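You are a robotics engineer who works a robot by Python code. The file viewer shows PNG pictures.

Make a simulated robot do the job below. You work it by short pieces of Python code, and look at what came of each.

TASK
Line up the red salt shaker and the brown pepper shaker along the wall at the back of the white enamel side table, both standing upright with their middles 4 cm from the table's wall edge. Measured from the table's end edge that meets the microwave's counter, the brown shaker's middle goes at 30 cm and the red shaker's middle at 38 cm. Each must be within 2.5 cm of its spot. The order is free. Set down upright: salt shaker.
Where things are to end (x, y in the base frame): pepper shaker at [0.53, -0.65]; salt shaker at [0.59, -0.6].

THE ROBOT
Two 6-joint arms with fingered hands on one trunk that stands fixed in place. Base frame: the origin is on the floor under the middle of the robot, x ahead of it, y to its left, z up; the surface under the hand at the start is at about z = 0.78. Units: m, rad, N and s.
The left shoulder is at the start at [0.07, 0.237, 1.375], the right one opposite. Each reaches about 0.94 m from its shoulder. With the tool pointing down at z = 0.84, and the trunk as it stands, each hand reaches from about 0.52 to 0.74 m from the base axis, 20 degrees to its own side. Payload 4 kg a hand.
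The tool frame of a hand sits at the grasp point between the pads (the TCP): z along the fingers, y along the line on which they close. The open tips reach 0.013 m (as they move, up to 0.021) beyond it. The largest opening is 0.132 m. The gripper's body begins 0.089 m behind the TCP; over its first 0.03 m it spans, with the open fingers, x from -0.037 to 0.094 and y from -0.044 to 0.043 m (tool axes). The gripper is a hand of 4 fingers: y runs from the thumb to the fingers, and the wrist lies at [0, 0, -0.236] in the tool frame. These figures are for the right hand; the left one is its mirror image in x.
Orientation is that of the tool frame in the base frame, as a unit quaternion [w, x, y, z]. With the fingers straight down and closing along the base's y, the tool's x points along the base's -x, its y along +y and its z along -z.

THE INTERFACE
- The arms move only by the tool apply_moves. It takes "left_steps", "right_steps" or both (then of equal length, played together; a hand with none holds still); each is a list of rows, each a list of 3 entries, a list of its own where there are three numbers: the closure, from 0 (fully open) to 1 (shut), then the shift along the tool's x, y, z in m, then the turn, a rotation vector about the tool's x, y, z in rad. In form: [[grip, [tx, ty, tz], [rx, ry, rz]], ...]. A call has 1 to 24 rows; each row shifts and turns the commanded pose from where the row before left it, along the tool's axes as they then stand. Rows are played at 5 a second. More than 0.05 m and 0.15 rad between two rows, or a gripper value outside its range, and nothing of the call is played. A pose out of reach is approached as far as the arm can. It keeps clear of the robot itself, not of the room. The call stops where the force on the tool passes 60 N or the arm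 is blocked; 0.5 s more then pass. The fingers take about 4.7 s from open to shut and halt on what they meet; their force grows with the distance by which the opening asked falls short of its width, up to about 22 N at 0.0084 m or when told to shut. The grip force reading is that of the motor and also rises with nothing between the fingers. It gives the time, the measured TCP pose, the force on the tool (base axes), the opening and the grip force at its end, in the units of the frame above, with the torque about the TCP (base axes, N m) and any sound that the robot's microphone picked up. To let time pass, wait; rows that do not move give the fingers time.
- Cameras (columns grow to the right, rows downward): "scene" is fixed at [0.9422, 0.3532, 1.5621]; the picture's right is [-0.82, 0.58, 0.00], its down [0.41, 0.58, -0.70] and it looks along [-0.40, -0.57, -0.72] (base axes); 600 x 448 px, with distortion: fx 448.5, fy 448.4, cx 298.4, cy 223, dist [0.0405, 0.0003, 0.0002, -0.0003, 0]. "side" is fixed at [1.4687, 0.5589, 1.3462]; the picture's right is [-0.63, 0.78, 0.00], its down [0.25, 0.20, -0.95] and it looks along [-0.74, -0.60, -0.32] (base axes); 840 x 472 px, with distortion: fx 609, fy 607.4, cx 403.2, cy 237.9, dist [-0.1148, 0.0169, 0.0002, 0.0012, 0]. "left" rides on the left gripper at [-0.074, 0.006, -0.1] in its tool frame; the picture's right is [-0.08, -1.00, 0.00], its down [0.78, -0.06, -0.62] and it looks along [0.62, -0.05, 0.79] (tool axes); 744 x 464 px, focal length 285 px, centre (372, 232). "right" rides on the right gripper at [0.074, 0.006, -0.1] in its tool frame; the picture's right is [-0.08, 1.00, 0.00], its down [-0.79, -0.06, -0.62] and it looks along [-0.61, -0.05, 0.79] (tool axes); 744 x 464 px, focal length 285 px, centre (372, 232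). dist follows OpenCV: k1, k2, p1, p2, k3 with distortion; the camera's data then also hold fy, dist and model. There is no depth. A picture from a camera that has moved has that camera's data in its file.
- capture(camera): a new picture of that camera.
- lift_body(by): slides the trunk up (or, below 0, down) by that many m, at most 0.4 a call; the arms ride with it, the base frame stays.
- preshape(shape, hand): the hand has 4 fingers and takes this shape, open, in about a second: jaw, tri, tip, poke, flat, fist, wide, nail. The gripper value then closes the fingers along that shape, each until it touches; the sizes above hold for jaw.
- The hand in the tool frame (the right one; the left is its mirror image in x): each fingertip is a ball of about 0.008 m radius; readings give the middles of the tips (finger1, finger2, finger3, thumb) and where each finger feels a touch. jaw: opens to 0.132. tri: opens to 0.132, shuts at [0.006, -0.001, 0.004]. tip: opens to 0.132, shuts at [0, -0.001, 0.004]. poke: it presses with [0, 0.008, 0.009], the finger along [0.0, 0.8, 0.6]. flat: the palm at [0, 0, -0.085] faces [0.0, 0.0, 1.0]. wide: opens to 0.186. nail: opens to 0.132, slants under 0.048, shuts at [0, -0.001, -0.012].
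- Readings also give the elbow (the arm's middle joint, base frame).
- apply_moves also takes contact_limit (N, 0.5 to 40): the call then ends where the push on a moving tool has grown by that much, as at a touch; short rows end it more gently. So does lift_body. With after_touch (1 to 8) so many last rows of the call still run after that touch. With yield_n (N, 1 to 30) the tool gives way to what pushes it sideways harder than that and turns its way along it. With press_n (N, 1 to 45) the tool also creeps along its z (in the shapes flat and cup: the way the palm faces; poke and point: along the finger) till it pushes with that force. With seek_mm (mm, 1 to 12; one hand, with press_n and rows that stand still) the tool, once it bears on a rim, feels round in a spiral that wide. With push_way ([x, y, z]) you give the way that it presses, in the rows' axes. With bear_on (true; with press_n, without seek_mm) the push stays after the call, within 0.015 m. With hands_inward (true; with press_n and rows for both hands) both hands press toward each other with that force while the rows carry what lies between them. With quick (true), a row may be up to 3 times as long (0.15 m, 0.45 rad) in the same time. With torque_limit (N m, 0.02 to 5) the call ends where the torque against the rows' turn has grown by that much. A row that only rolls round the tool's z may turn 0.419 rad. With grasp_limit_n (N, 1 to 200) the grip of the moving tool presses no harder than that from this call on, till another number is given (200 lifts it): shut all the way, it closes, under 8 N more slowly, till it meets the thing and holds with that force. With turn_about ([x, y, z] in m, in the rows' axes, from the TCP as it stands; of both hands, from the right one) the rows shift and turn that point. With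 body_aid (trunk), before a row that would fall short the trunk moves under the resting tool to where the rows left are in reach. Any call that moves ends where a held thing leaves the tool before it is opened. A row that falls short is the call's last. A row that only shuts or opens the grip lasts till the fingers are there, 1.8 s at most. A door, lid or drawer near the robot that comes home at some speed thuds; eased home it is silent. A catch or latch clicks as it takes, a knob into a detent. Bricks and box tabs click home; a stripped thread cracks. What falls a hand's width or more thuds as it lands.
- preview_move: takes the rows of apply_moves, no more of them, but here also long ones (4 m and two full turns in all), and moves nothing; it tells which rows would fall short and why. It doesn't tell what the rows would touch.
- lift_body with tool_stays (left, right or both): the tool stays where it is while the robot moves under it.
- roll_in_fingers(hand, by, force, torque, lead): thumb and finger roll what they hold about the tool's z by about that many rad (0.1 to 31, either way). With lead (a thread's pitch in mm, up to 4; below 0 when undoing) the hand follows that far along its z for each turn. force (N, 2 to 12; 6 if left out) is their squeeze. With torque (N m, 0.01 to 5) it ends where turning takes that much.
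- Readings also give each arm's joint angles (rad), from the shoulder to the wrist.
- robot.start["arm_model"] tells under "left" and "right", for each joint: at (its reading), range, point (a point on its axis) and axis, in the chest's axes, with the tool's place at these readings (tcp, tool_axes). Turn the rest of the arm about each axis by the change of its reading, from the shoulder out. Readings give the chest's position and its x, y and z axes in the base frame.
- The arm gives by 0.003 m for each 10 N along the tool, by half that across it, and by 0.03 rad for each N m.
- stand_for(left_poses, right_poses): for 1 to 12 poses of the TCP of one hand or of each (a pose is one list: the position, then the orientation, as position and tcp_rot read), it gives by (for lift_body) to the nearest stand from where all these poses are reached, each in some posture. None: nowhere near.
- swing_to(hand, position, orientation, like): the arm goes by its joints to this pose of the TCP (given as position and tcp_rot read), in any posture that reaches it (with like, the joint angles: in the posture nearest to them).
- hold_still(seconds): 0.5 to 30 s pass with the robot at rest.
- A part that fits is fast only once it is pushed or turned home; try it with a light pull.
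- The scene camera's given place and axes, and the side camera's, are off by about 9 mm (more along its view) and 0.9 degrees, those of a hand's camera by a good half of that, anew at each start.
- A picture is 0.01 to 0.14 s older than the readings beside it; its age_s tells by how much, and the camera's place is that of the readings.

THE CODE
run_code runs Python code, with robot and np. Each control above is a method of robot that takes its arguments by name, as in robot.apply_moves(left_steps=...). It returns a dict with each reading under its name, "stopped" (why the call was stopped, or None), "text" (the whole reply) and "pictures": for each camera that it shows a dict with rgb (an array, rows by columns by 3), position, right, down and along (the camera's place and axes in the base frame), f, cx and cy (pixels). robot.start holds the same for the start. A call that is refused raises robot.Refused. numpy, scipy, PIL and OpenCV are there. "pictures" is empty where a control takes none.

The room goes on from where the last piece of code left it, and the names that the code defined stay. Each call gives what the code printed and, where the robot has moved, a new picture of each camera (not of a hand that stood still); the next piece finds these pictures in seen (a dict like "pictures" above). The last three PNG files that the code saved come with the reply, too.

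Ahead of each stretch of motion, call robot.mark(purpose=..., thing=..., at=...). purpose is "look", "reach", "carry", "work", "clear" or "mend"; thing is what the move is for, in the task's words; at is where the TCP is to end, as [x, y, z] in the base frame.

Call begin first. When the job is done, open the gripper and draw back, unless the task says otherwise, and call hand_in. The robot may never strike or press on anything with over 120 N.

Request:
begin()

```text
The code runs in /workdir/runs/start0.
time: 0.0
left_position: [0.699, 0.2368, 0.9914]
left_tcp_rot: [-0.001, 0.0, 1.0, 0.0]
left_wrist_force: [-0.5, -0.4, -0.8]
left_wrist_torque: [0.02, 0.0, 0.0]
left_finger_gap: 0.132
left_grasp_force: 0.1
left_shape: jaw
left_fingertips: [[-0.0235, 0.0737, 0.0049], [0.0001, 0.0736, 0.005], [0.0233, 0.0742, 0.0054], [0.0006, -0.0759, 0.0043]]
left_joint angles: [0.859, 0.0, 0.0, 0.991, 0.0, -1.85, 1.571]
left_elbow: [0.3624, 0.235, 1.1629]
right_position: [0.355, -0.4797, 0.9267]
right_tcp_rot: [0.0, 0.0, 1.0, -0.001]
right_wrist_force: [-0.5, -0.6, 0.7]
right_wrist_torque: [0.01, 0.01, -0.04]
right_finger_gap: 0.1317
right_grasp_force: 0.1
right_shape: jaw
right_fingertips: [[0.0231, 0.0744, 0.0058], [0.0, 0.0742, 0.0054], [-0.023, 0.0741, 0.0048], [-0.0005, -0.075, 0.0034]]
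right_joint angles: [-0.578, 1.484, 0.0, 2.004, 1.23, -1.086, -1.08]
right_elbow: [0.0786, -0.5967, 1.3335]
trunk travel left (down, up): [-0.858, 0.082]
chest position: [0.0006, -0.0009, 1.3746]
chest axes: [[1.0, 0.0003, -0.0003], [-0.0003, 1.0, 0.0001], [0.0003, -0.0001, 1.0]]
at 0 s; pictures: scene, right, left, side
```

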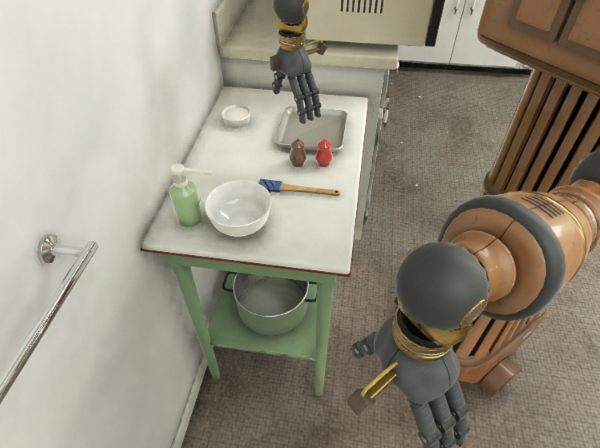

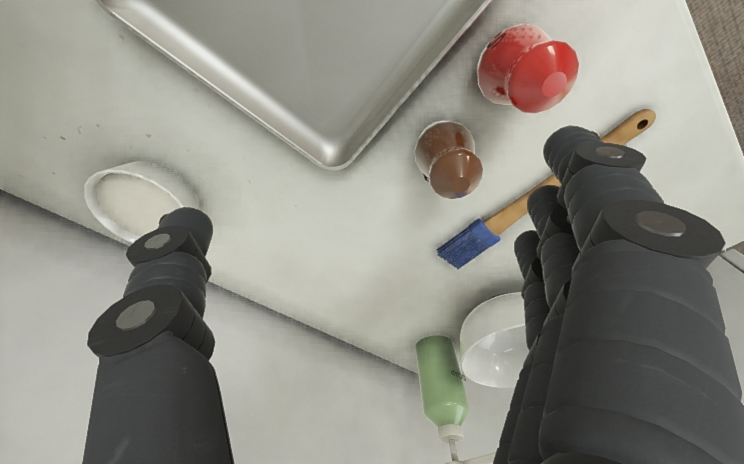

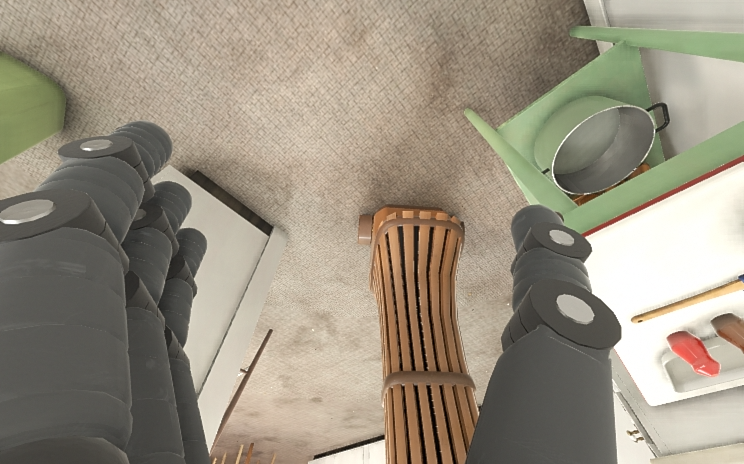

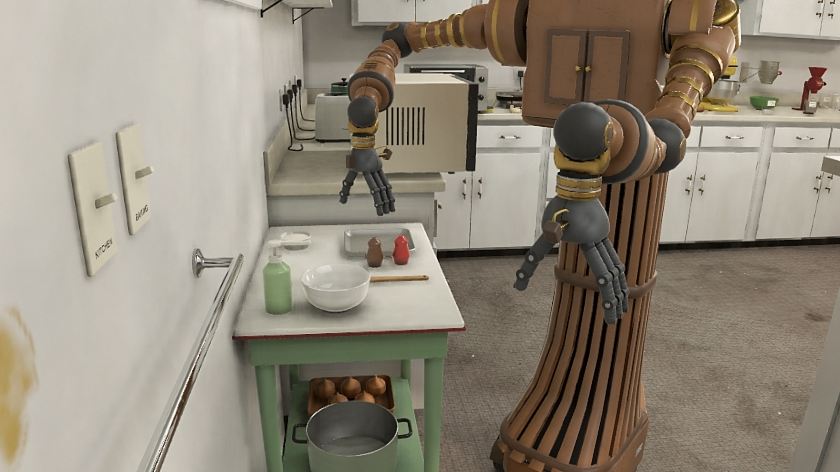

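```python
import cv2
from PIL import Image
from scipy.spatial.transform import Rotation as R
S=robot.start
print(S.keys())
P=S['pictures']
for k,v in P.items():
    print(k,{a:b for a,b in v.items() if a!='rgb'})
print(S['arm_model'])
def crop(p,x0,y0,x1,y1,s,name):
    im=Image.fromarray(p['rgb'][y0:y1,x0:x1]).resize(((x1-x0)*s,(y1-y0)*s),Image.BICUBIC)
    im.save(name)
crop(P['scene'],130,70,400,290,4,'a.png')
crop(P['side'],220,190,480,350,5,'b.png')
crop(P['right'],380,0,680,220,4,'c.png')
```

```text
dict_keys(['stopped', 'text', 'time', 'left_position', 'left_tcp_rot', 'left_wrist_force', 'left_wrist_torque', 'left_finger_gap', 'left_grasp_force', 'left_shape', 'left_fingertips', 'left_joint angles', 'left_elbow', 'right_position', 'right_tcp_rot', 'right_wrist_force', 'right_wrist_torque', 'right_finger_gap', 'right_grasp_force', 'right_shape', 'right_fingertips', 'right_joint angles', 'right_elbow', 'trunk travel left (down, up)', 'chest position', 'chest axes', 'pictures', 'arm_model'])
scene {'position': array([0.9422, 0.3532, 1.5621]), 'right': array([-0.8168,  0.5769,  0.    ]), 'down': array([ 0.4127,  0.5844, -0.6987]), 'along': array([-0.4031, -0.5707, -0.7154]), 'f': 448.5, 'cx': 298.4, 'cy': 223.0, 'fy': 448.4, 'dist': array([ 0.0405,  0.0003,  0.0002, -0.0003,  0.    ]), 'model': 'radial', 'age_s': 0.085}
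right {'position': array([ 0.2823, -0.4721,  1.0272]), 'right': array([ 0.0762,  0.9971, -0.001 ]), 'down': array([ 0.7856, -0.0595,  0.6159]), 'along': array([ 0.614 , -0.0477, -0.7878]), 'f': 284.8, 'cx': 372.0, 'cy': 232.0, 'age_s': 0.075}
left {'position': array([0.7724, 0.2429, 1.0927]), 'right': array([ 0.0768, -0.997 , -0.0025]), 'down': array([-0.7849, -0.062 ,  0.6166]), 'along': array([-0.6149, -0.0454, -0.7874]), 'f': 284.8, 'cx': 372.0, 'cy': 232.0, 'age_s': 0.08}
side {'position': array([1.4687, 0.5589, 1.3462]), 'right': array([-0.6305,  0.7762,  0.    ]), 'down': array([ 0.2471,  0.2007, -0.948 ]), 'along': array([-0.7358, -0.5977, -0.3183]), 'f': 609.0, 'cx': 403.2, 'cy': 237.9, 'fy': 607.4, 'dist': array([-0.1148,  0.0169,  0.0002,  0.0012,  0.    ]), 'model': 'radial', 'age_s': 0.083}
{'left': {'at': [0.85853, -0.00017, 0.0, 0.99222, -0.00052, -1.85057, 1.57027], 'range': [[-1.15192, 2.96706], [-0.40143, 2.56563], [0.0, 0.0], [0.03491, 2.51327], [-2.86234, 2.86234], [-2.00713, 2.00713], [-3.00197, 3.00197]], 'point': [[0.0696, 0.1639, 0.0003], [0.0696, 0.2368, 0.0003], [0.151, 0.2368, -0.07], [0.3613, 0.2367, -0.2102], [0.475, 0.2367, -0.2101], [0.6982, 0.2367, -0.1458], [0.6983, 0.2367, -0.2008]], 'axis': [[0.0, -1.0, 0.0001], [0.6534, 0.0001, 0.757], [0.0, 0.0, 0.0], [-0.0002, -1.0, 0.0002], [-0.961, 0.0001, -0.2765], [0.0, -1.0, -0.0004], [-0.0003, -0.0004, 1.0]], 'slides': [False, False, False, False, False, False, False], 'tcp': [0.6983, 0.2368, -0.3822], 'tool_axes': [[-1.0, 0.0006, -0.0003], [0.0006, 1.0, 0.0004], [0.0003, 0.0004, -1.0]]}, 'right': {'at': [-0.57823, 1.48353, 0.0, 2.00294, 1.23098, -1.08629, -1.08053], 'range': [[-1.15192, 2.96706], [-0.40143, 2.56563], [0.0, 0.0], [0.03491, 2.51327], [-2.86234, 2.86234], [-2.00713, 2.00713], [-3.00197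, 3.00197]], 'point': [[0.0696, -0.1637, 0.0003], [0.0696, -0.2366, 0.0003], [0.0644, -0.3437, -0.0076], [0.0787, -0.5937, -0.0429], [0.1736, -0.5763, -0.1031], [0.3549, -0.4794, -0.2112], [0.355, -0.4794, -0.2662]], 'axis': [[0.0, -1.0, 0.0001], [-0.8376, 0.0, 0.5463], [0.0, 0.0, 0.0], [0.5442, -0.0872, 0.8344], [0.7806, 0.4171, -0.4655], [0.4713, -0.882, -0.0001], [0.0002, 0.0002, -1.0]], 'slides': [False, False, False, False, False, False, False], 'tcp': [0.355, -0.4794, -0.4475], 'tool_axes': [[-1.0, -0.0004, -0.0002], [-0.0004, 1.0, 0.0002], [0.0002, 0.0002, -1.0]]}}
at 0 s; pictures: a.png, b.png, c.png
```

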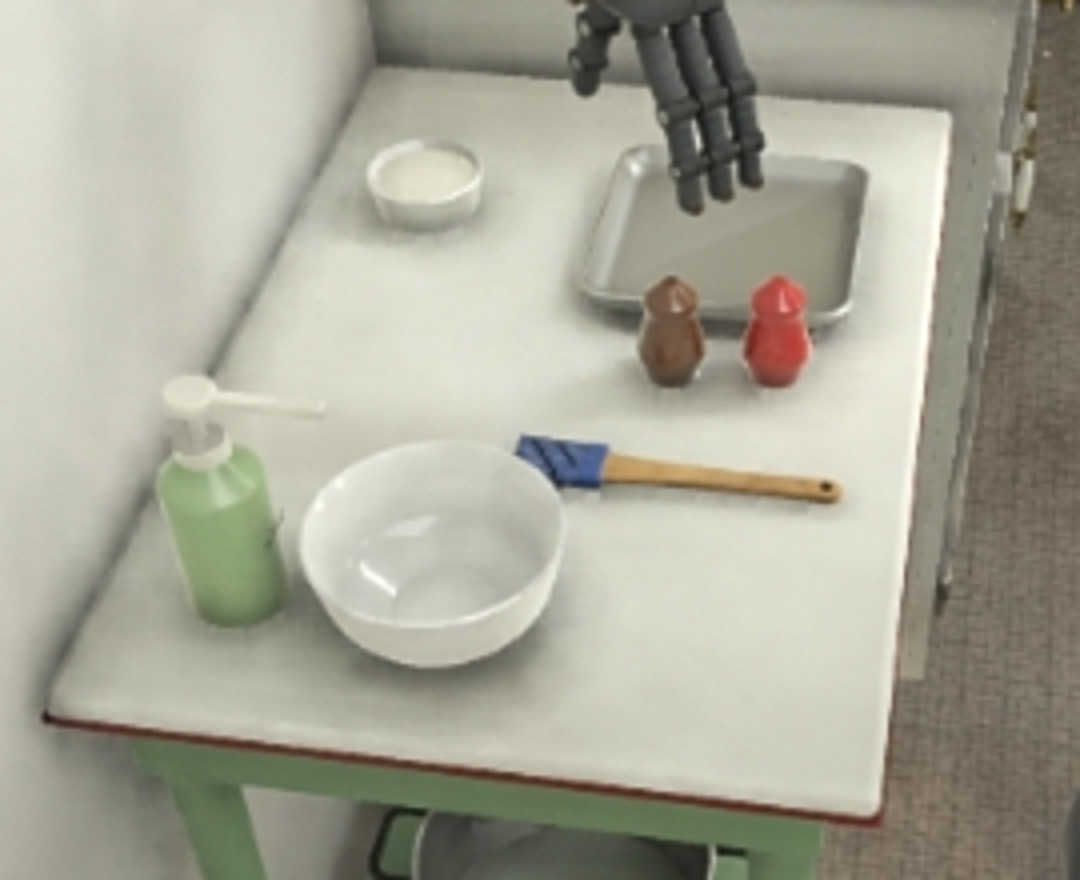

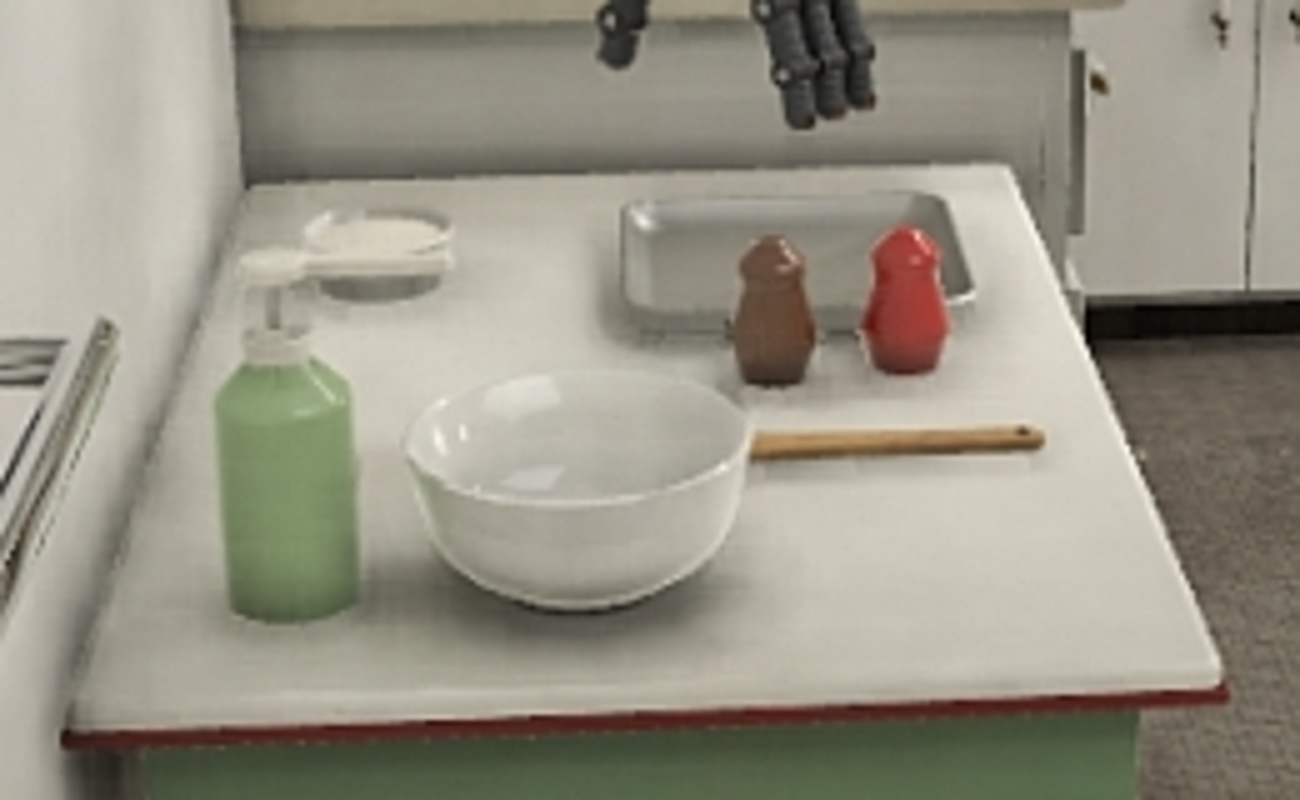

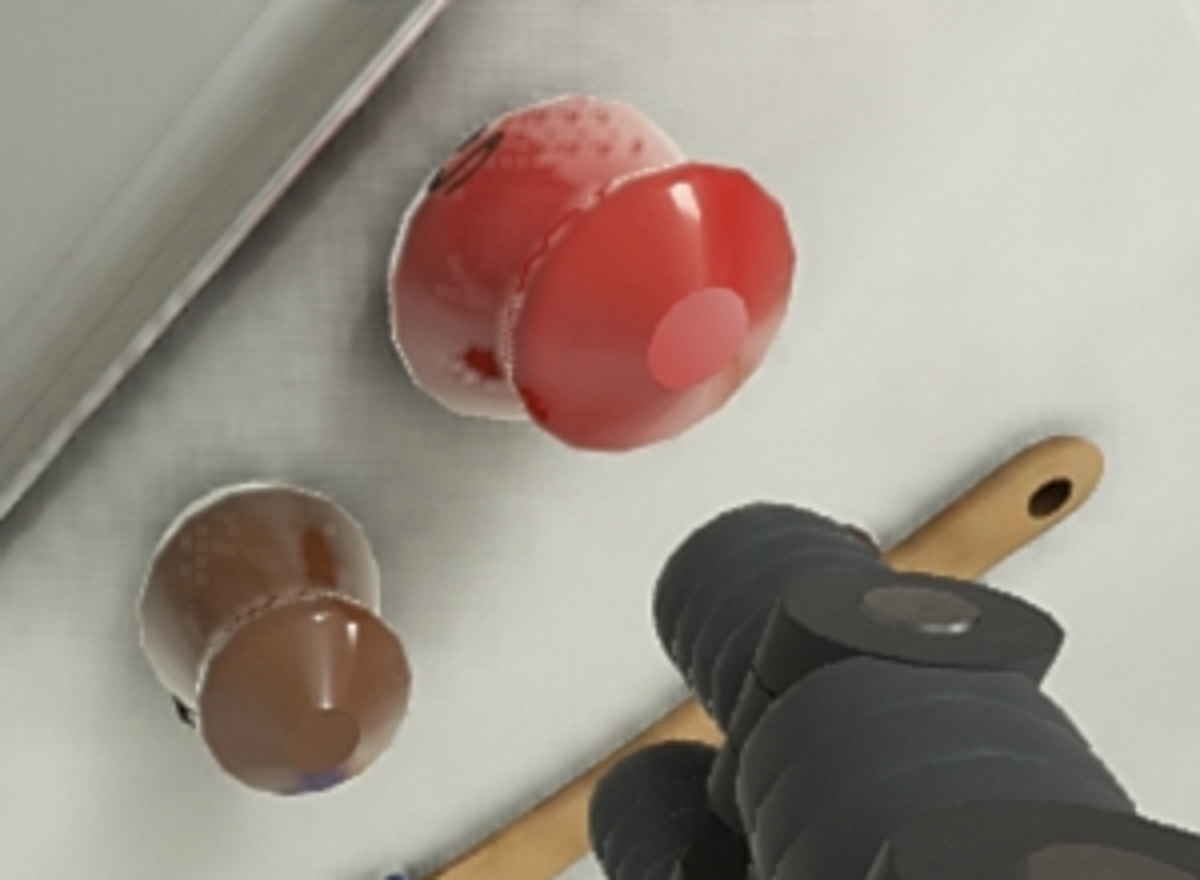

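```python
def ray(p,u,v):
    K=np.array([[p['f'],0,p['cx']],[0,p.get('fy',p['f']),p['cy']],[0,0,1.]])
    d=np.array(p.get('dist',np.zeros(5)),float)
    x,y=cv2.undistortPoints(np.array([[[u,v]]],float),K,d)[0,0]
    r=x*np.array(p['right'])+y*np.array(p['down'])+np.array(p['along'])
    return np.array(p['position']),r/np.linalg.norm(r)
def onz(p,u,v,z):
    o,r=ray(p,u,v); return o+r*(z-o[2])/r[2]
def proj(p,X):
    X=np.atleast_2d(X)-np.array(p['position'])
    c=np.stack([X@p['right'],X@p['down'],X@p['along']],1)
    K=np.array([[p['f'],0,p['cx']],[0,p.get('fy',p['f']),p['cy']],[0,0,1.]])
    d=np.array(p.get('dist',np.zeros(5)),float)
    return cv2.projectPoints(c,np.zeros(3),np.zeros(3),K,d)[0][:,0]
def tri(obs):
    A=np.zeros((3,3));b=np.zeros(3)
    rs=[ray(*o) for o in obs]
    for o,r in rs:
        M=np.eye(3)-np.outer(r,r);A+=M;b+=M@o
    X=np.linalg.solve(A,b)
    return X,[round(float(np.linalg.norm(np.cross(X-o,r))),4) for o,r in rs]
np.set_printoptions(precision=4,suppress=True)
sc=lambda u,v:(P['scene'],130+(u+.5)/4-.5,70+(v+.5)/4-.5)
sd=lambda u,v:(P['side'],220+(u+.5)/5-.5,190+(v+.5)/5-.5)
rt=lambda u,v:(P['right'],380+(u+.5)/4-.5,(v+.5)/4-.5)
print('red top',tri([sc(779,279),sd(906,228),rt(698,337)]))
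print('brown top',tri([sc(672,279),sd(772,237),rt(325,738)]))
for n,a,b in [('far wall',sc(376,66),sd(246,187)),('far front',sc(951,111),sd(1008,165)),('near wall',sc(48,708),sd(68,730)),('near front',sc(880,812),sd(1222,682))]:
    print(n,tri([a,b]),onz(*a,0.78),onz(*b,0.78))
print('hole',tri([sc(826,487),sd(1025,432),rt(1050,497)]))
for u,v in [(0,189),(100,234),(250,301),(415,374)]:
    print('wall edge',onz(P['right'],u,v,0.78))
for u,v in [(686,0),(744,150)]:
    print('front edge',onz(P['right'],u,v,0.78))
# fingertips
Rt=R.from_quat(np.roll(S['right_tcp_rot'],-1))
tips=Rt.apply(S['right_fingertips'])+S['right_position']
print((proj(P['scene'],tips)-[130,70])*4,(proj(P['side'],tips)-[220,190])*5)
crop(P['left'],600,240,744,420,5,'a.png')
```

```text
red top (array([ 0.3217, -0.3892,  0.8677]), [0.017, 0.0147, 0.0065])
brown top (array([ 0.3777, -0.4296,  0.8668]), [0.0177, 0.0123, 0.008])
far wall (array([ 0.3373, -0.9196,  0.786 ]), [0.017, 0.017]) [ 0.3313 -0.9587  0.78  ] [ 0.3403 -0.8957  0.78  ]
far front (array([-0.037 , -0.608 ,  0.7683]), [0.0173, 0.0173]) [-0.0248 -0.6168  0.78  ] [ 0.0059 -0.5561  0.78  ]
near wall (array([ 0.8355, -0.4152,  0.7692]), [0.0101, 0.0101]) [ 0.8408 -0.4171  0.78  ] [ 0.8492 -0.3808  0.78  ]
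near front (array([ 0.4815, -0.0859,  0.7559]), [0.0086, 0.0086]) [ 0.4975 -0.0812  0.78  ] [ 0.5219 -0.0502  0.78  ]
hole (array([ 0.3709, -0.2736,  0.7985]), [0.015, 0.0134, 0.0063])
wall edge [ 0.3936 -0.8491  0.78  ]
wall edge [ 0.455  -0.7881  0.78  ]
wall edge [ 0.5812 -0.6616  0.78  ]
wall edge [ 0.8052 -0.4345  0.78  ]
front edge [ 0.2934 -0.2614  0.78  ]
front edge [ 0.407  -0.1468  0.78  ]
[[769.7981 221.8268]
 [740.3563 233.158 ]
 [710.655  244.4189]
 [607.3927 127.2746]] [[853.7449 100.0877]
 [823.7978 109.0315]
 [793.4645 117.7857]
 [611.0148  56.4058]]
at 0 s; pictures: a.png
```

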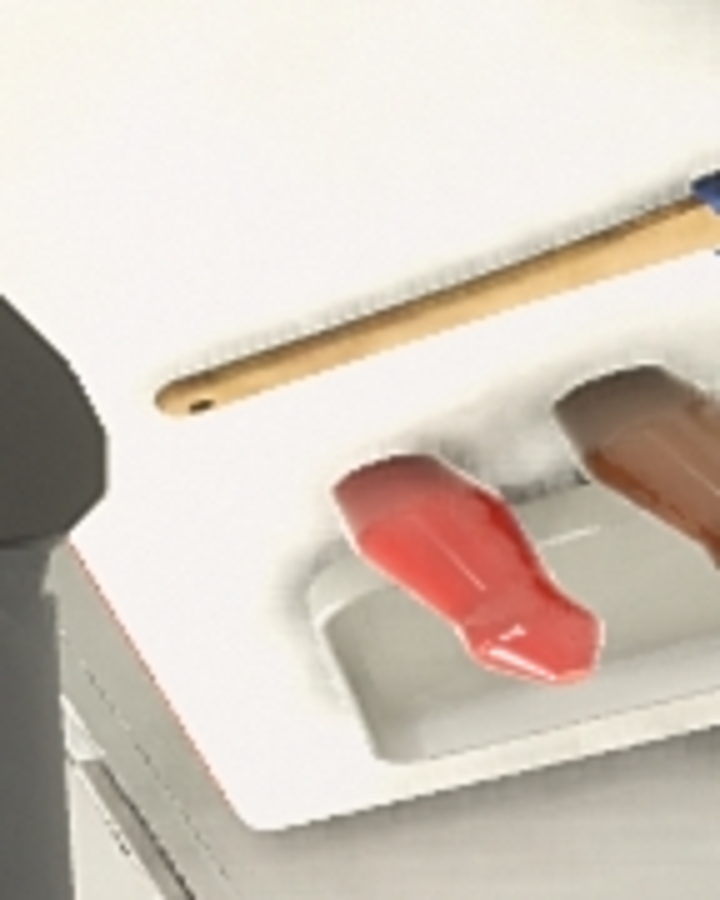

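```python
from PIL import ImageDraw
def cropm(p,x0,y0,x1,y1,s,pts=None,gain=1.0):
    a=np.clip(p['rgb'][y0:y1,x0:x1].astype(float)*gain,0,255).astype(np.uint8)
    im=Image.fromarray(a).resize(((x1-x0)*s,(y1-y0)*s),Image.BICUBIC)
    if pts is not None:
        d=ImageDraw.Draw(im)
        for u,v in (proj(p,pts)+.5-[x0,y0])*s-.5:
            d.ellipse([u-2,v-2,u+2,v+2],fill=(0,255,255))
    return im
def hcat(ims,name):
    W=sum(i.width for i in ims);H=max(i.height for i in ims)
    o=Image.new('RGB',(W,H));x=0
    for i in ims:o.paste(i,(x,0));x+=i.width
    o.save(name)
Rl=R.from_quat(np.roll(S['left_tcp_rot'],-1))
ltips=Rl.apply(S['left_fingertips'])+S['left_position']
cropm(P['scene'],260,70,350,175,10,tips).save('a.png')
cropm(P['side'],330,180,430,275,10,tips).save('b.png')
hcat([cropm(P['side'],500,260,640,335,6,ltips),cropm(P['scene'],340,320,400,380,6,ltips)],'c.png')
```

```text
at 0 s; pictures: a.png, b.png, c.png
```

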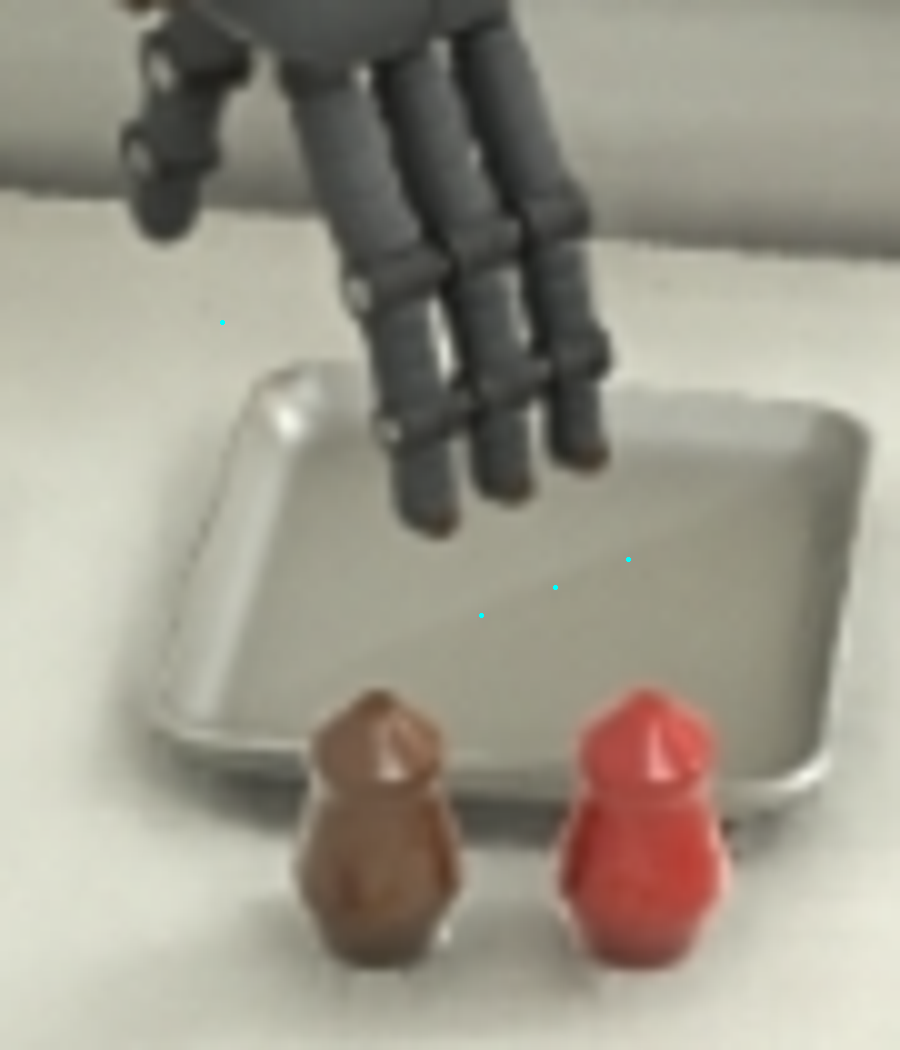

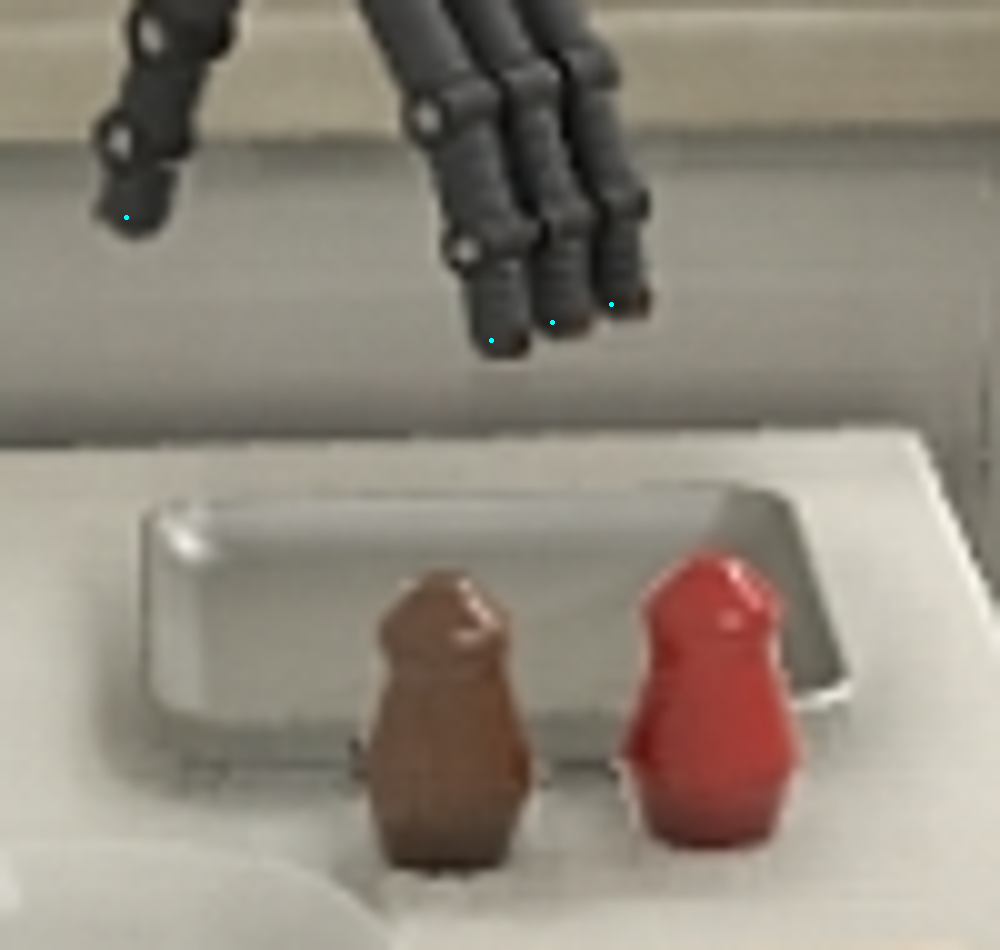

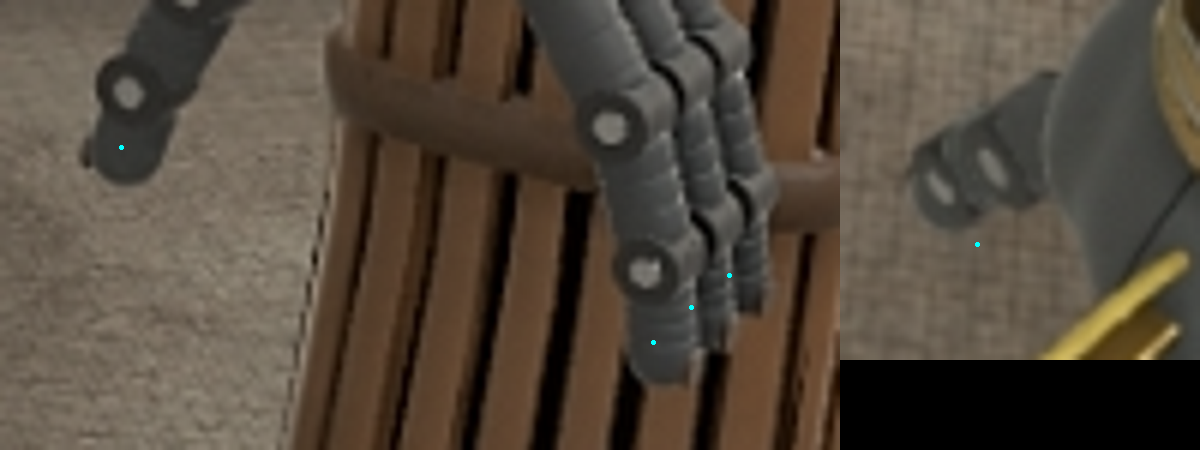

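```python
from scipy.optimize import least_squares
def px(x0,y0,s,u,v): return (x0+(u+.5)/s-.5,y0+(v+.5)/s-.5)
def adj(p,e):
    q=dict(p);M=np.stack([p['right'],p['down'],p['along']],1)
    q['position']=np.array(p['position'])+M@e[:3]
    M=M@R.from_rotvec(e[3:]).as_matrix()
    q['right'],q['down'],q['along']=M.T
    return q
known=[('scene',tips[0],px(260,70,10,578,443)),('scene',tips[1],px(260,70,10,503,472)),('scene',tips[2],px(260,70,10,428,503)),('scene',tips[3],px(260,70,10,164,210)),
('side',tips[0],px(330,180,10,620,292)),('side',tips[1],px(330,180,10,562,309)),('side',tips[2],px(330,180,10,499,328)),('side',tips[3],px(330,180,10,135,205)),
('side',ltips[0],px(500,260,6,660,352)),('side',ltips[1],px(500,260,6,700,320)),('side',ltips[2],px(500,260,6,738,285)),('side',ltips[3],px(500,260,6,127,151)),
('scene',ltips[3],px(340,320,6,106,196))]
free={'red':[('scene',px(260,70,10,645,700)),('side',px(330,180,10,709,556)),('right',rt(698,337)[1:]),('left',px(600,240,5,580,672))],
'brown':[('scene',px(260,70,10,377,701)),('side',px(330,180,10,443,574)),('right',rt(325,738)[1:])],
'hole':[('scene',sc(826,487)[1:]),('side',sd(1025,432)[1:]),('right',rt(1050,497)[1:]),('left',px(600,240,5,202,405))],
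'c0':[('scene',sc(376,66)[1:]),('side',sd(246,187)[1:])],
'c1':[('scene',sc(951,111)[1:]),('side',sd(1008,165)[1:]),('left',px(600,240,5,247,835))],
'c2':[('scene',sc(45,712)[1:]),('side',sd(65,733)[1:])],
'c3':[('scene',sc(881,817)[1:]),('side',sd(1225,684)[1:])]}
cams=['scene','side','right','left'];names=list(free)
x0=np.concatenate([np.zeros(24)]+[tri([(P[c],*uv) for c,uv in free[n]])[0] for n in names])
def res(x):
    C={c:adj(P[c],x[6*i:6*i+6]) for i,c in enumerate(cams)};r=[]
    for i,c in enumerate(cams):
        k=1 if i<2 else .55
        r+=list(x[6*i:6*i+3]/(.007*k))+list(x[6*i+3:6*i+6]/(.011*k))
    for c,X,uv in known:r+=list((proj(C[c],X)[0]-uv)/.6)
    for j,n in enumerate(names):
        for c,uv in free[n]:r+=list((proj(C[c],x[24+3*j:27+3*j])[0]-uv)/(1. if c=='left' or n[0]=='c' else .5))
    zs=x[24:].reshape(-1,3)[3:,2];r+=list((zs-zs.mean())/.002)
    return np.array(r)
o=least_squares(res,x0);print(o.cost,o.x[:24].reshape(4,6))
sd_=np.sqrt(np.diag(np.linalg.inv(o.jac.T@o.jac)))
for j,n in enumerate(names):print(n,o.x[24+3*j:27+3*j],sd_[24+3*j:27+3*j])
E={c:o.x[6*i:6*i+6] for i,c in enumerate(cams)}
C={c:adj(P[c],E[c]) for c in cams}
cropm(P['right'],100,100,680,300,2,tips,1.4).save('a.png')
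cropm(C['right'],100,100,680,300,2,tips,1.4).save('b.png')
```

```text
13.871072668368315 [[ 0.0049 -0.0015  0.01   -0.0229  0.0065  0.0066]
 [-0.0001 -0.0026  0.0041 -0.0033 -0.0011 -0.0069]
 [-0.0021 -0.0001  0.007  -0.0004 -0.0009 -0.0016]
 [-0.0001  0.0016  0.0017  0.0045 -0.     -0.0026]]
red [ 0.3247 -0.3812  0.8544] [0.0019 0.0019 0.0015]
brown [ 0.3813 -0.4233  0.8542] [0.0019 0.002  0.0016]
hole [ 0.3749 -0.2645  0.7876] [0.002  0.0019 0.0018]
c0 [ 0.3404 -0.8995  0.7696] [0.0055 0.0081 0.0035]
c1 [-0.0067 -0.5672  0.7697] [0.0074 0.0067 0.0033]
c2 [ 0.8404 -0.394   0.7682] [0.0025 0.0045 0.0032]
c3 [ 0.5028 -0.0599  0.7687] [0.0037 0.0028 0.0031]
at 0 s; pictures: a.png, b.png
```

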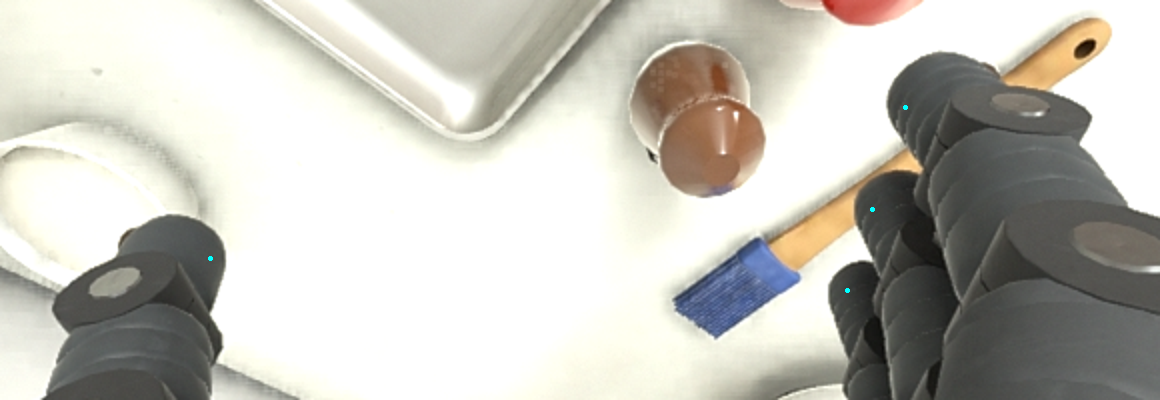

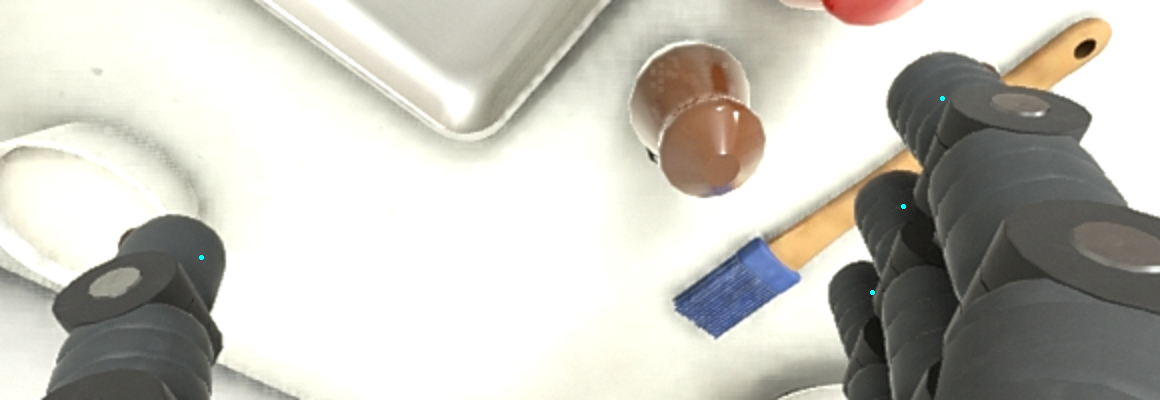

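```python
known+= [('right',tips[i],px(100,100,2,*uv)) for i,uv in enumerate([(942,104),(896,211),(863,297),(184,255)])]
def res(x):
    C={c:adj(P[c],x[6*i:6*i+6]) for i,c in enumerate(cams)};r=[]
    for i,c in enumerate(cams):
        k=1 if i<2 else .55
        r+=list(x[6*i:6*i+3]/(np.array([.005,.005,.009])*k))+list(x[6*i+3:6*i+6]/(.011*k))
    for c,X,uv in known:r+=list((proj(C[c],X)[0]-uv)/(2.5 if c=='right' else .6))
    for j,n in enumerate(names):
        for c,uv in free[n]:r+=list((proj(C[c],x[24+3*j:27+3*j])[0]-uv)/(1. if c=='left' or n[0]=='c' else .5))
    zs=x[24:].reshape(-1,3)[3:,2];r+=list((zs-zs.mean())/.002)
    return np.array(r)
o=least_squares(res,x0);print(o.cost,o.x[:24].reshape(4,6))
X={n:o.x[24+3*j:27+3*j] for j,n in enumerate(names)};print(X)
E={c:o.x[6*i:6*i+6] for i,c in enumerate(cams)}
C={c:adj(P[c],E[c]) for c in cams}
# profile from the side view
def rz(p,uv,c):
    o,r=ray(p,*uv);t=(c[:2]-o[:2])@r[:2]/(r[:2]@r[:2]);Q=o+t*r
    return round(np.linalg.norm(Q[:2]-c[:2]),4),round(Q[2],4)
for uv in [(642,612),(781,610),(648,645),(773,643),(622,757),(799,752),(643,828),(779,826)]:
    print(rz(C['side'],px(330,180,10,*uv),X['red']))
for u,v in [(0,189),(250,301),(415,374)]:
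    print('wall edge',onz(C['right'],u,v,0.775))
def rings(c,prof,n=24):
    a=np.linspace(0,2*np.pi,n,endpoint=False)
    return np.concatenate([np.stack([c[0]+r*np.cos(a),c[1]+r*np.sin(a),np.full(n,c[2]+h)],1) for r,h in prof])
prof=[(.005,0),(.0172,-.015),(.0155,-.024),(.022,-.055),(.017,-.076)]
pts=np.concatenate([rings(X['red'],prof),rings(X['brown'],prof)])
hcat([cropm(C['side'],360,228,420,275,10,pts),cropm(C['scene'],282,132,342,175,10,pts)],'a.png')
cropm(C['right'],400,10,600,210,4,pts).save('b.png')
```

```text
15.134717635055857 [[ 0.0035 -0.0002  0.0113 -0.0217  0.0083  0.0046]
 [ 0.0001 -0.0013  0.0054 -0.0023 -0.001  -0.0083]
 [-0.     -0.0008  0.009  -0.0023  0.0005 -0.0065]
 [-0.0001  0.0011  0.0024  0.0036  0.0003 -0.0019]]
{'red': array([ 0.3248, -0.3807,  0.8546]), 'brown': array([ 0.3809, -0.422 ,  0.8544]), 'hole': array([ 0.3743, -0.2645,  0.7876]), 'c0': array([ 0.34  , -0.899 ,  0.7694]), 'c1': array([-0.0084, -0.5684,  0.7695]), 'c2': array([ 0.8398, -0.393 ,  0.7679]), 'c3': array([ 0.5019, -0.06  ,  0.7685])}
(np.float64(0.0175), np.float64(0.8388))
(np.float64(0.0181), np.float64(0.8396))
(np.float64(0.0159), np.float64(0.8298))
(np.float64(0.0161), np.float64(0.8306))
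(np.float64(0.0225), np.float64(0.7992))
(np.float64(0.0231), np.float64(0.8009))
(np.float64(0.0171), np.float64(0.7795))
(np.float64(0.0182), np.float64(0.7803))
wall edge [ 0.4005 -0.8484  0.775 ]
wall edge [ 0.5861 -0.6604  0.775 ]
wall edge [ 0.8068 -0.4332  0.775 ]
at 0 s; pictures: a.png, b.png
```

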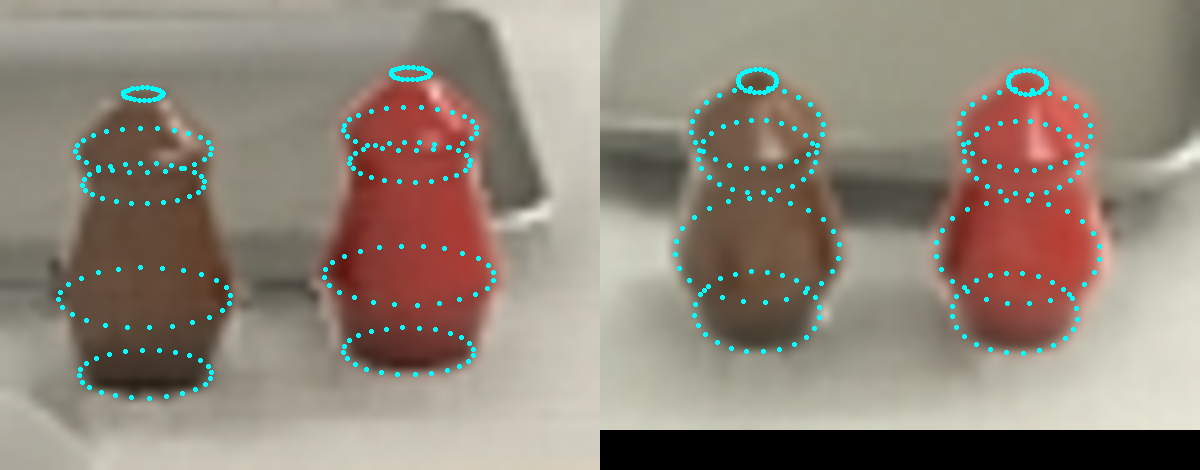

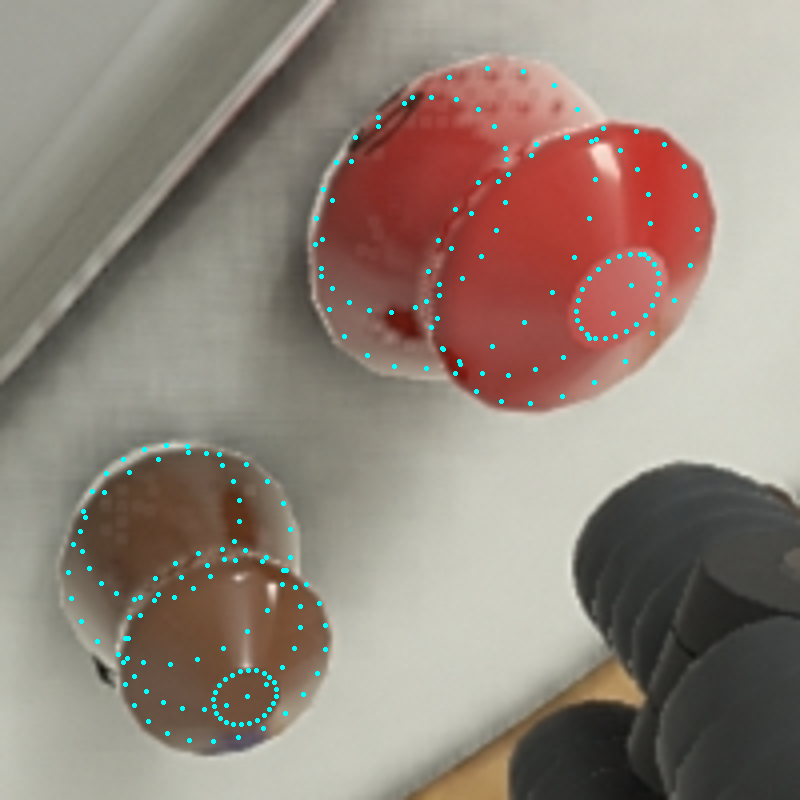

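```python
from scipy.spatial.transform import Slerp
from scipy.special import comb
A=np.array([0.703,0.711,0]);A/=np.linalg.norm(A);N=np.array([-A[1],A[0],0]);UP=np.array([0,0,1.])
th=np.radians(20)
zt=-np.cos(th)*UP-np.sin(th)*N
RG=R.from_matrix(np.stack([np.cross(A,zt),A,zt],1))
last=S
def pose(r=None):
    r=r or last
    return np.array(r['right_position']),R.from_quat(np.roll(r['right_tcp_rot'],-1))
def rows_from(ps,Rs,gs,start=None):
    p,Q=start or pose();rows=[]
    for p2,Q2,g in zip(ps,Rs,gs):
        rows.append([float(g),Q.inv().apply(p2-p).tolist(),(Q.inv()*Q2).as_rotvec().tolist()]);p,Q=p2,Q2
    return rows
def curve(ctrl,Q1,g,n,start=None):
    p,Q=start or pose();c=np.array([p]+list(ctrl));k=len(c)-1
    t=np.arange(1,n+1)/n;s=t*t*(3-2*t)
    ps=[sum(comb(k,i)*u**i*(1-u)**(k-i)*c[i] for i in range(k+1)) for u in s]
    sl=Slerp([0,1],R.concatenate([Q,Q1]))
    gs=g if np.ndim(g) else [g]*n
    return rows_from(ps,[sl(u) for u in s],gs,(p,Q)),np.array(ps)
def go(rows,**k):
    global last
    last=robot.apply_moves(right_steps=rows,**k)
    print('\n'.join(l for l in last['text'].split('\n') if not l.startswith('left')));return last
def tcp_for(xy,z=0.829): return np.array([xy[0],xy[1],z])-RG.apply([0,-0.001,0.006])
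Tb=np.array([0.531,-0.6525]);Tr=np.array([0.5875,-0.596])
way=[tcp_for(X['brown'])+.05*UP,tcp_for(X['brown']),tcp_for(Tb)+.05*UP,tcp_for(Tb),tcp_for(X['red'])+.06*UP,tcp_for(X['red']),tcp_for(Tr)+.05*UP,tcp_for(Tr)]
print(robot.preview_move(right_steps=rows_from(way,[RG]*8,[.5]*8))['text'])
def an(p): return np.array([(p-X['c0'])@A,(p-X['c0'])@N,p[2]])
dish=tri([(C['scene'],*sc(424,170)[1:]),(C['side'],*sd(378,233)[1:])]);print(dish,an(dish[0]))
tc=tri([(C['scene'],*sc(586,287)[1:]),(C['side'],*sd(628,306)[1:]),(C['right'],335,168)]);print(tc,an(tc[0]))
print(an(X['brown']),an(X['red']),an(np.r_[Tb,0]),an(np.r_[Tr,0]))
soap=tri([(C['scene'],*sc(189,394)[1:]),(C['side'],*sd(272,258)[1:])]);print(soap,an(soap[0]))
noz=tri([(C['scene'],*sc(324,407)[1:]),(C['side'],*sd(450,260)[1:])]);print(noz,an(noz[0]))
```

```text
every row is in reach
right fingertips at the last pose, as now bent (base frame): [[0.625, -0.527, 0.822], [0.64, -0.542, 0.83], [0.656, -0.557, 0.838], [0.535, -0.648, 0.831]]
(array([ 0.4133, -0.6884,  0.8069]), [0.0004, 0.0004]) [0.2013 0.0959 0.8069]
(array([ 0.3903, -0.5127,  0.7982]), [0.0018, 0.0023, 0.0007]) [0.31   0.2358 0.7982]
[0.368  0.3063 0.8544] [0.3578 0.3752 0.8546] [0.3096 0.0375 0.    ] [0.3895 0.037  0.    ]
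(array([ 0.711 , -0.4032,  0.9332]), [0.0008, 0.0008]) [0.6134 0.0847 0.9332]
(array([ 0.6557, -0.3559,  0.929 ]), [0.0001, 0.0001]) [0.6082 0.1574 0.929 ]
at 0 s; pictures: scene, side
```

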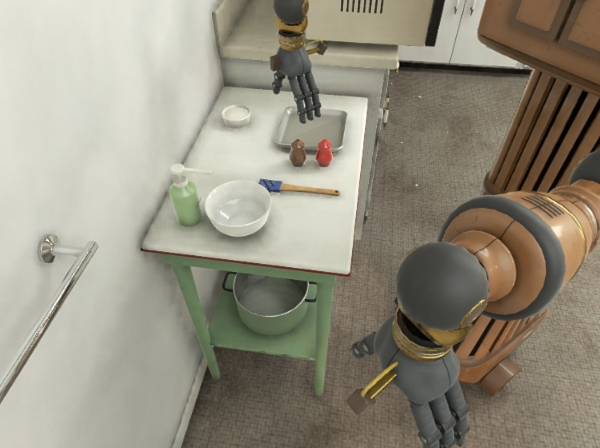

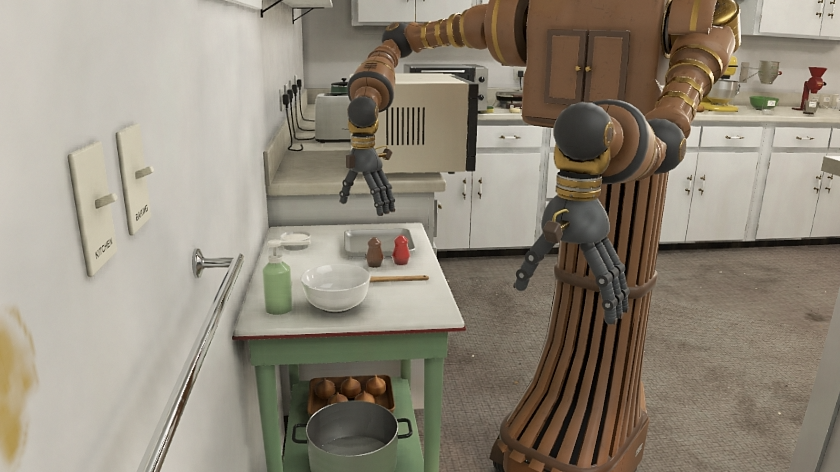

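```python
AM=S['arm_model']['right'];ch=np.array(S['chest position'])
def fk(q):
    Rm=R.identity();t=np.zeros(3);pts=[]
    for i in range(7):
        p=np.array(AM['point'][i]);pts.append(Rm.apply(p)+t+ch)
        Ri=R.from_rotvec(np.array(AM['axis'][i])*(q[i]-AM['at'][i]))
        t=t+Rm.apply(p-Ri.apply(p));Rm=Rm*Ri
    return Rm.apply(AM['tcp'])+t+ch,Rm*R.from_matrix(np.array(AM['tool_axes']).T),np.array(pts)
def ik(p,Q,q0):
    def f(q):
        a,b,_=fk(q);return np.r_[a-p,.3*(b.inv()*Q).as_rotvec(),1e-4*(q-q0)]
    return least_squares(f,q0).x
q=np.array(S['right_joint angles']);print(an(fk(q)[2][3]))
for w in way:
    q=ik(w,RG,q);pt=fk(q)[2];print(q,'elbow',pt[3],an(pt[3]),'wrist',an(pt[5]))
mw=tri([(C['scene'],435,46),(C['side'],475,171)]);print(mw,an(mw[0]))
print(rz(C['side'],(477,83),mw[0]))
hcat([cropm(C['side'],370,40,520,210,4),cropm(C['scene'],310,0,460,100,4)],'a.png')
```

```text
[0.0332 0.3993 1.3318]
[-0.3852  0.6847  0.      2.147   0.3127 -1.4976 -0.4388] elbow [-0.0051 -0.4642  1.1058] [0.0665 0.5511 1.1058] wrist [0.3689 0.3892 1.1067]
[-0.3797  0.556   0.      2.0211  0.2136 -1.3977 -0.5347] elbow [-0.0136 -0.4267  1.0805] [0.0872 0.5834 1.0805] wrist [0.369  0.3892 1.0567]
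[ 0.1787  0.815  -0.      1.2708  0.605  -1.2484 -0.9736] elbow [ 0.1447 -0.4984  1.1386] [0.1476 0.4205 1.1386] wrist [0.3106 0.1204 1.1067]
[ 0.2103  0.7332 -0.      1.1315  0.5425 -1.1456 -1.0335] elbow [ 0.1564 -0.4774  1.121 ] [0.1707 0.4269 1.121 ] wrist [0.3106 0.1204 1.0567]
[-0.5411  0.6115 -0.      2.3266  0.195  -1.5436 -0.3971] elbow [-0.0541 -0.4433  1.1072] [0.0469 0.6006 1.1072] wrist [0.3588 0.4581 1.1167]
[-0.5371  0.4534 -0.      2.1669  0.0843 -1.4032 -0.5187] elbow [-0.0677 -0.3945  1.082 ] [0.072  0.6446 1.082 ] wrist [0.3588 0.4581 1.0567]
[ 0.3457  0.6333 -0.      1.2168  0.3996 -1.3334 -0.9803] elbow [ 0.1976 -0.4497  1.1137] [0.2194 0.4171 1.1137] wrist [0.3905 0.1199 1.1067]
[ 0.3622  0.5769  0.      1.0724  0.3549 -1.2063 -1.0164] elbow [ 0.2059 -0.433   1.1051] [0.2371 0.4229 1.1051] wrist [0.3905 0.1199 1.0567]
(array([-0.168 , -0.4783,  0.9261]), [0.0002, 0.0002]) [-0.0581  0.657   0.9261]
(np.float64(0.005), np.float64(1.2044))
at 0 s; pictures: a.png
```

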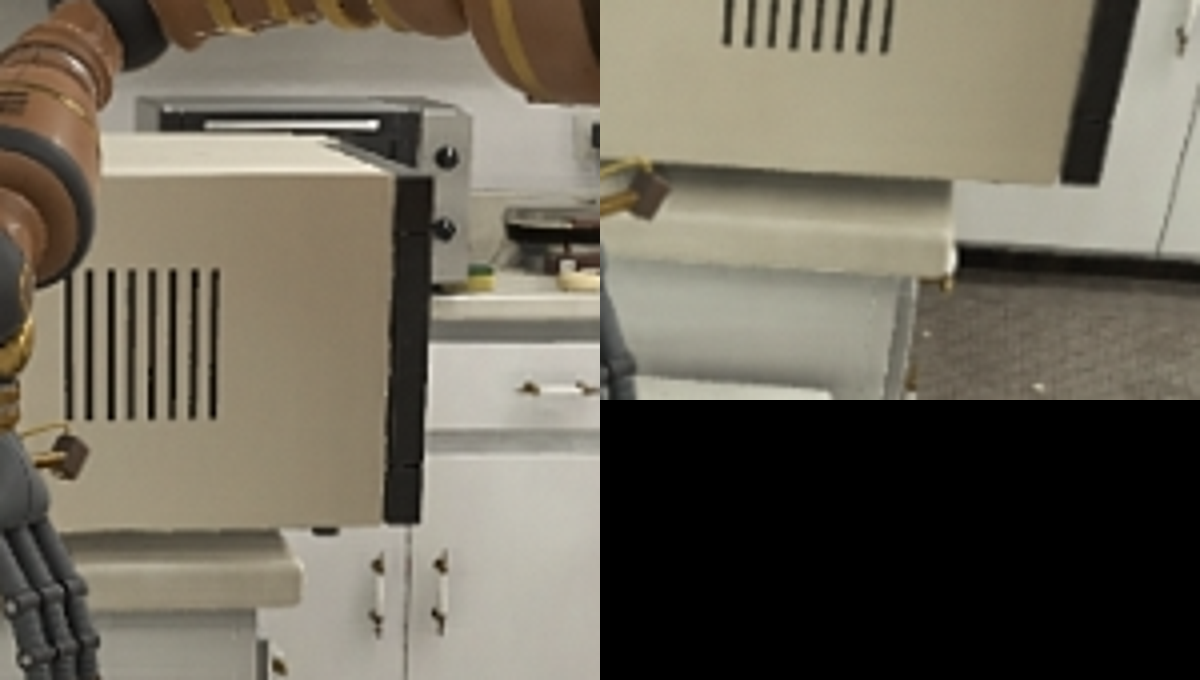

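```python
print(an(onz(C['scene'],*px(310,0,4,100,163),0.926)),an(onz(C['side'],*px(370,40,4,100,529),0.926)))
def mwd(p):
    a,n,z=an(p);return np.linalg.norm([max(a+.055,0),max(n-.66,0),max(z-1.205,0)])
def check(rows,start=None,q0=None,show=False):
    p,Q=start or pose();q=np.array(last['right_joint angles']) if q0 is None else q0;out=[]
    for g,t,r in rows:
        p=p+Q.apply(t);Q=Q*R.from_rotvec(r);q1=ik(p,Q,q);e=fk(q1)[2][3];out.append(mwd(e))
        if show:print(an(p),an(e),round(out[-1],3),round(np.abs(q1-q).max(),3),round(np.linalg.norm(r),3))
        q=q1
    return np.array(out)
def mkR(tilt,yaw):
    th=np.radians(tilt);zt=-np.cos(th)*UP-np.sin(th)*N
    return R.from_rotvec(UP*np.radians(yaw))*R.from_matrix(np.stack([np.cross(A,zt),A,zt],1))
for tilt,yaw in [(20,0),(15,0),(20,-15),(15,-15),(20,-25)]:
    Q=mkR(tilt,yaw);pre=way[0]
    rows,ps=curve([pre+.04*UP,pre],Q,.47,13)
    q=ik(way[4],Q,np.array([-0.54,.61,0,2.3,.2,-1.5,-.4]))
    print(tilt,yaw,check(rows),mwd(fk(q)[2][3]))
cropm(C['side'],340,0,540,130,5).save('a.png')
```

```text
[-0.0504  0.3557  0.926 ] [-0.0624  0.3983  0.926 ]
20 0 [0.1452 0.1304 0.113  0.0963 0.0849 0.0832 0.089  0.0962 0.1038 0.1108
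 0.1165 0.1202 0.1215] 0.10192021851449967
15 0 [0.1432 0.126  0.1079 0.093  0.0854 0.0874 0.0939 0.1009 0.1077 0.1136
 0.1182 0.1211 0.1221] 0.09767871447119818
20 -15 [0.144  0.1274 0.1082 0.0916 0.0842 0.0899 0.1002 0.1124 0.1247 0.1359
 0.1447 0.1503 0.1523] 0.136658705171877
15 -15 [0.1424 0.124  0.1049 0.0904 0.0861 0.0927 0.1023 0.1129 0.1232 0.1321
 0.139  0.1434 0.1449] 0.12301587465299377
20 -25 [0.1432 0.1252 0.1052 0.0892 0.0857 0.0954 0.1089 0.1243 0.1397 0.1532
 0.1636 0.1702 0.1725] 0.15863363456743354
at 0 s; pictures: a.png
```

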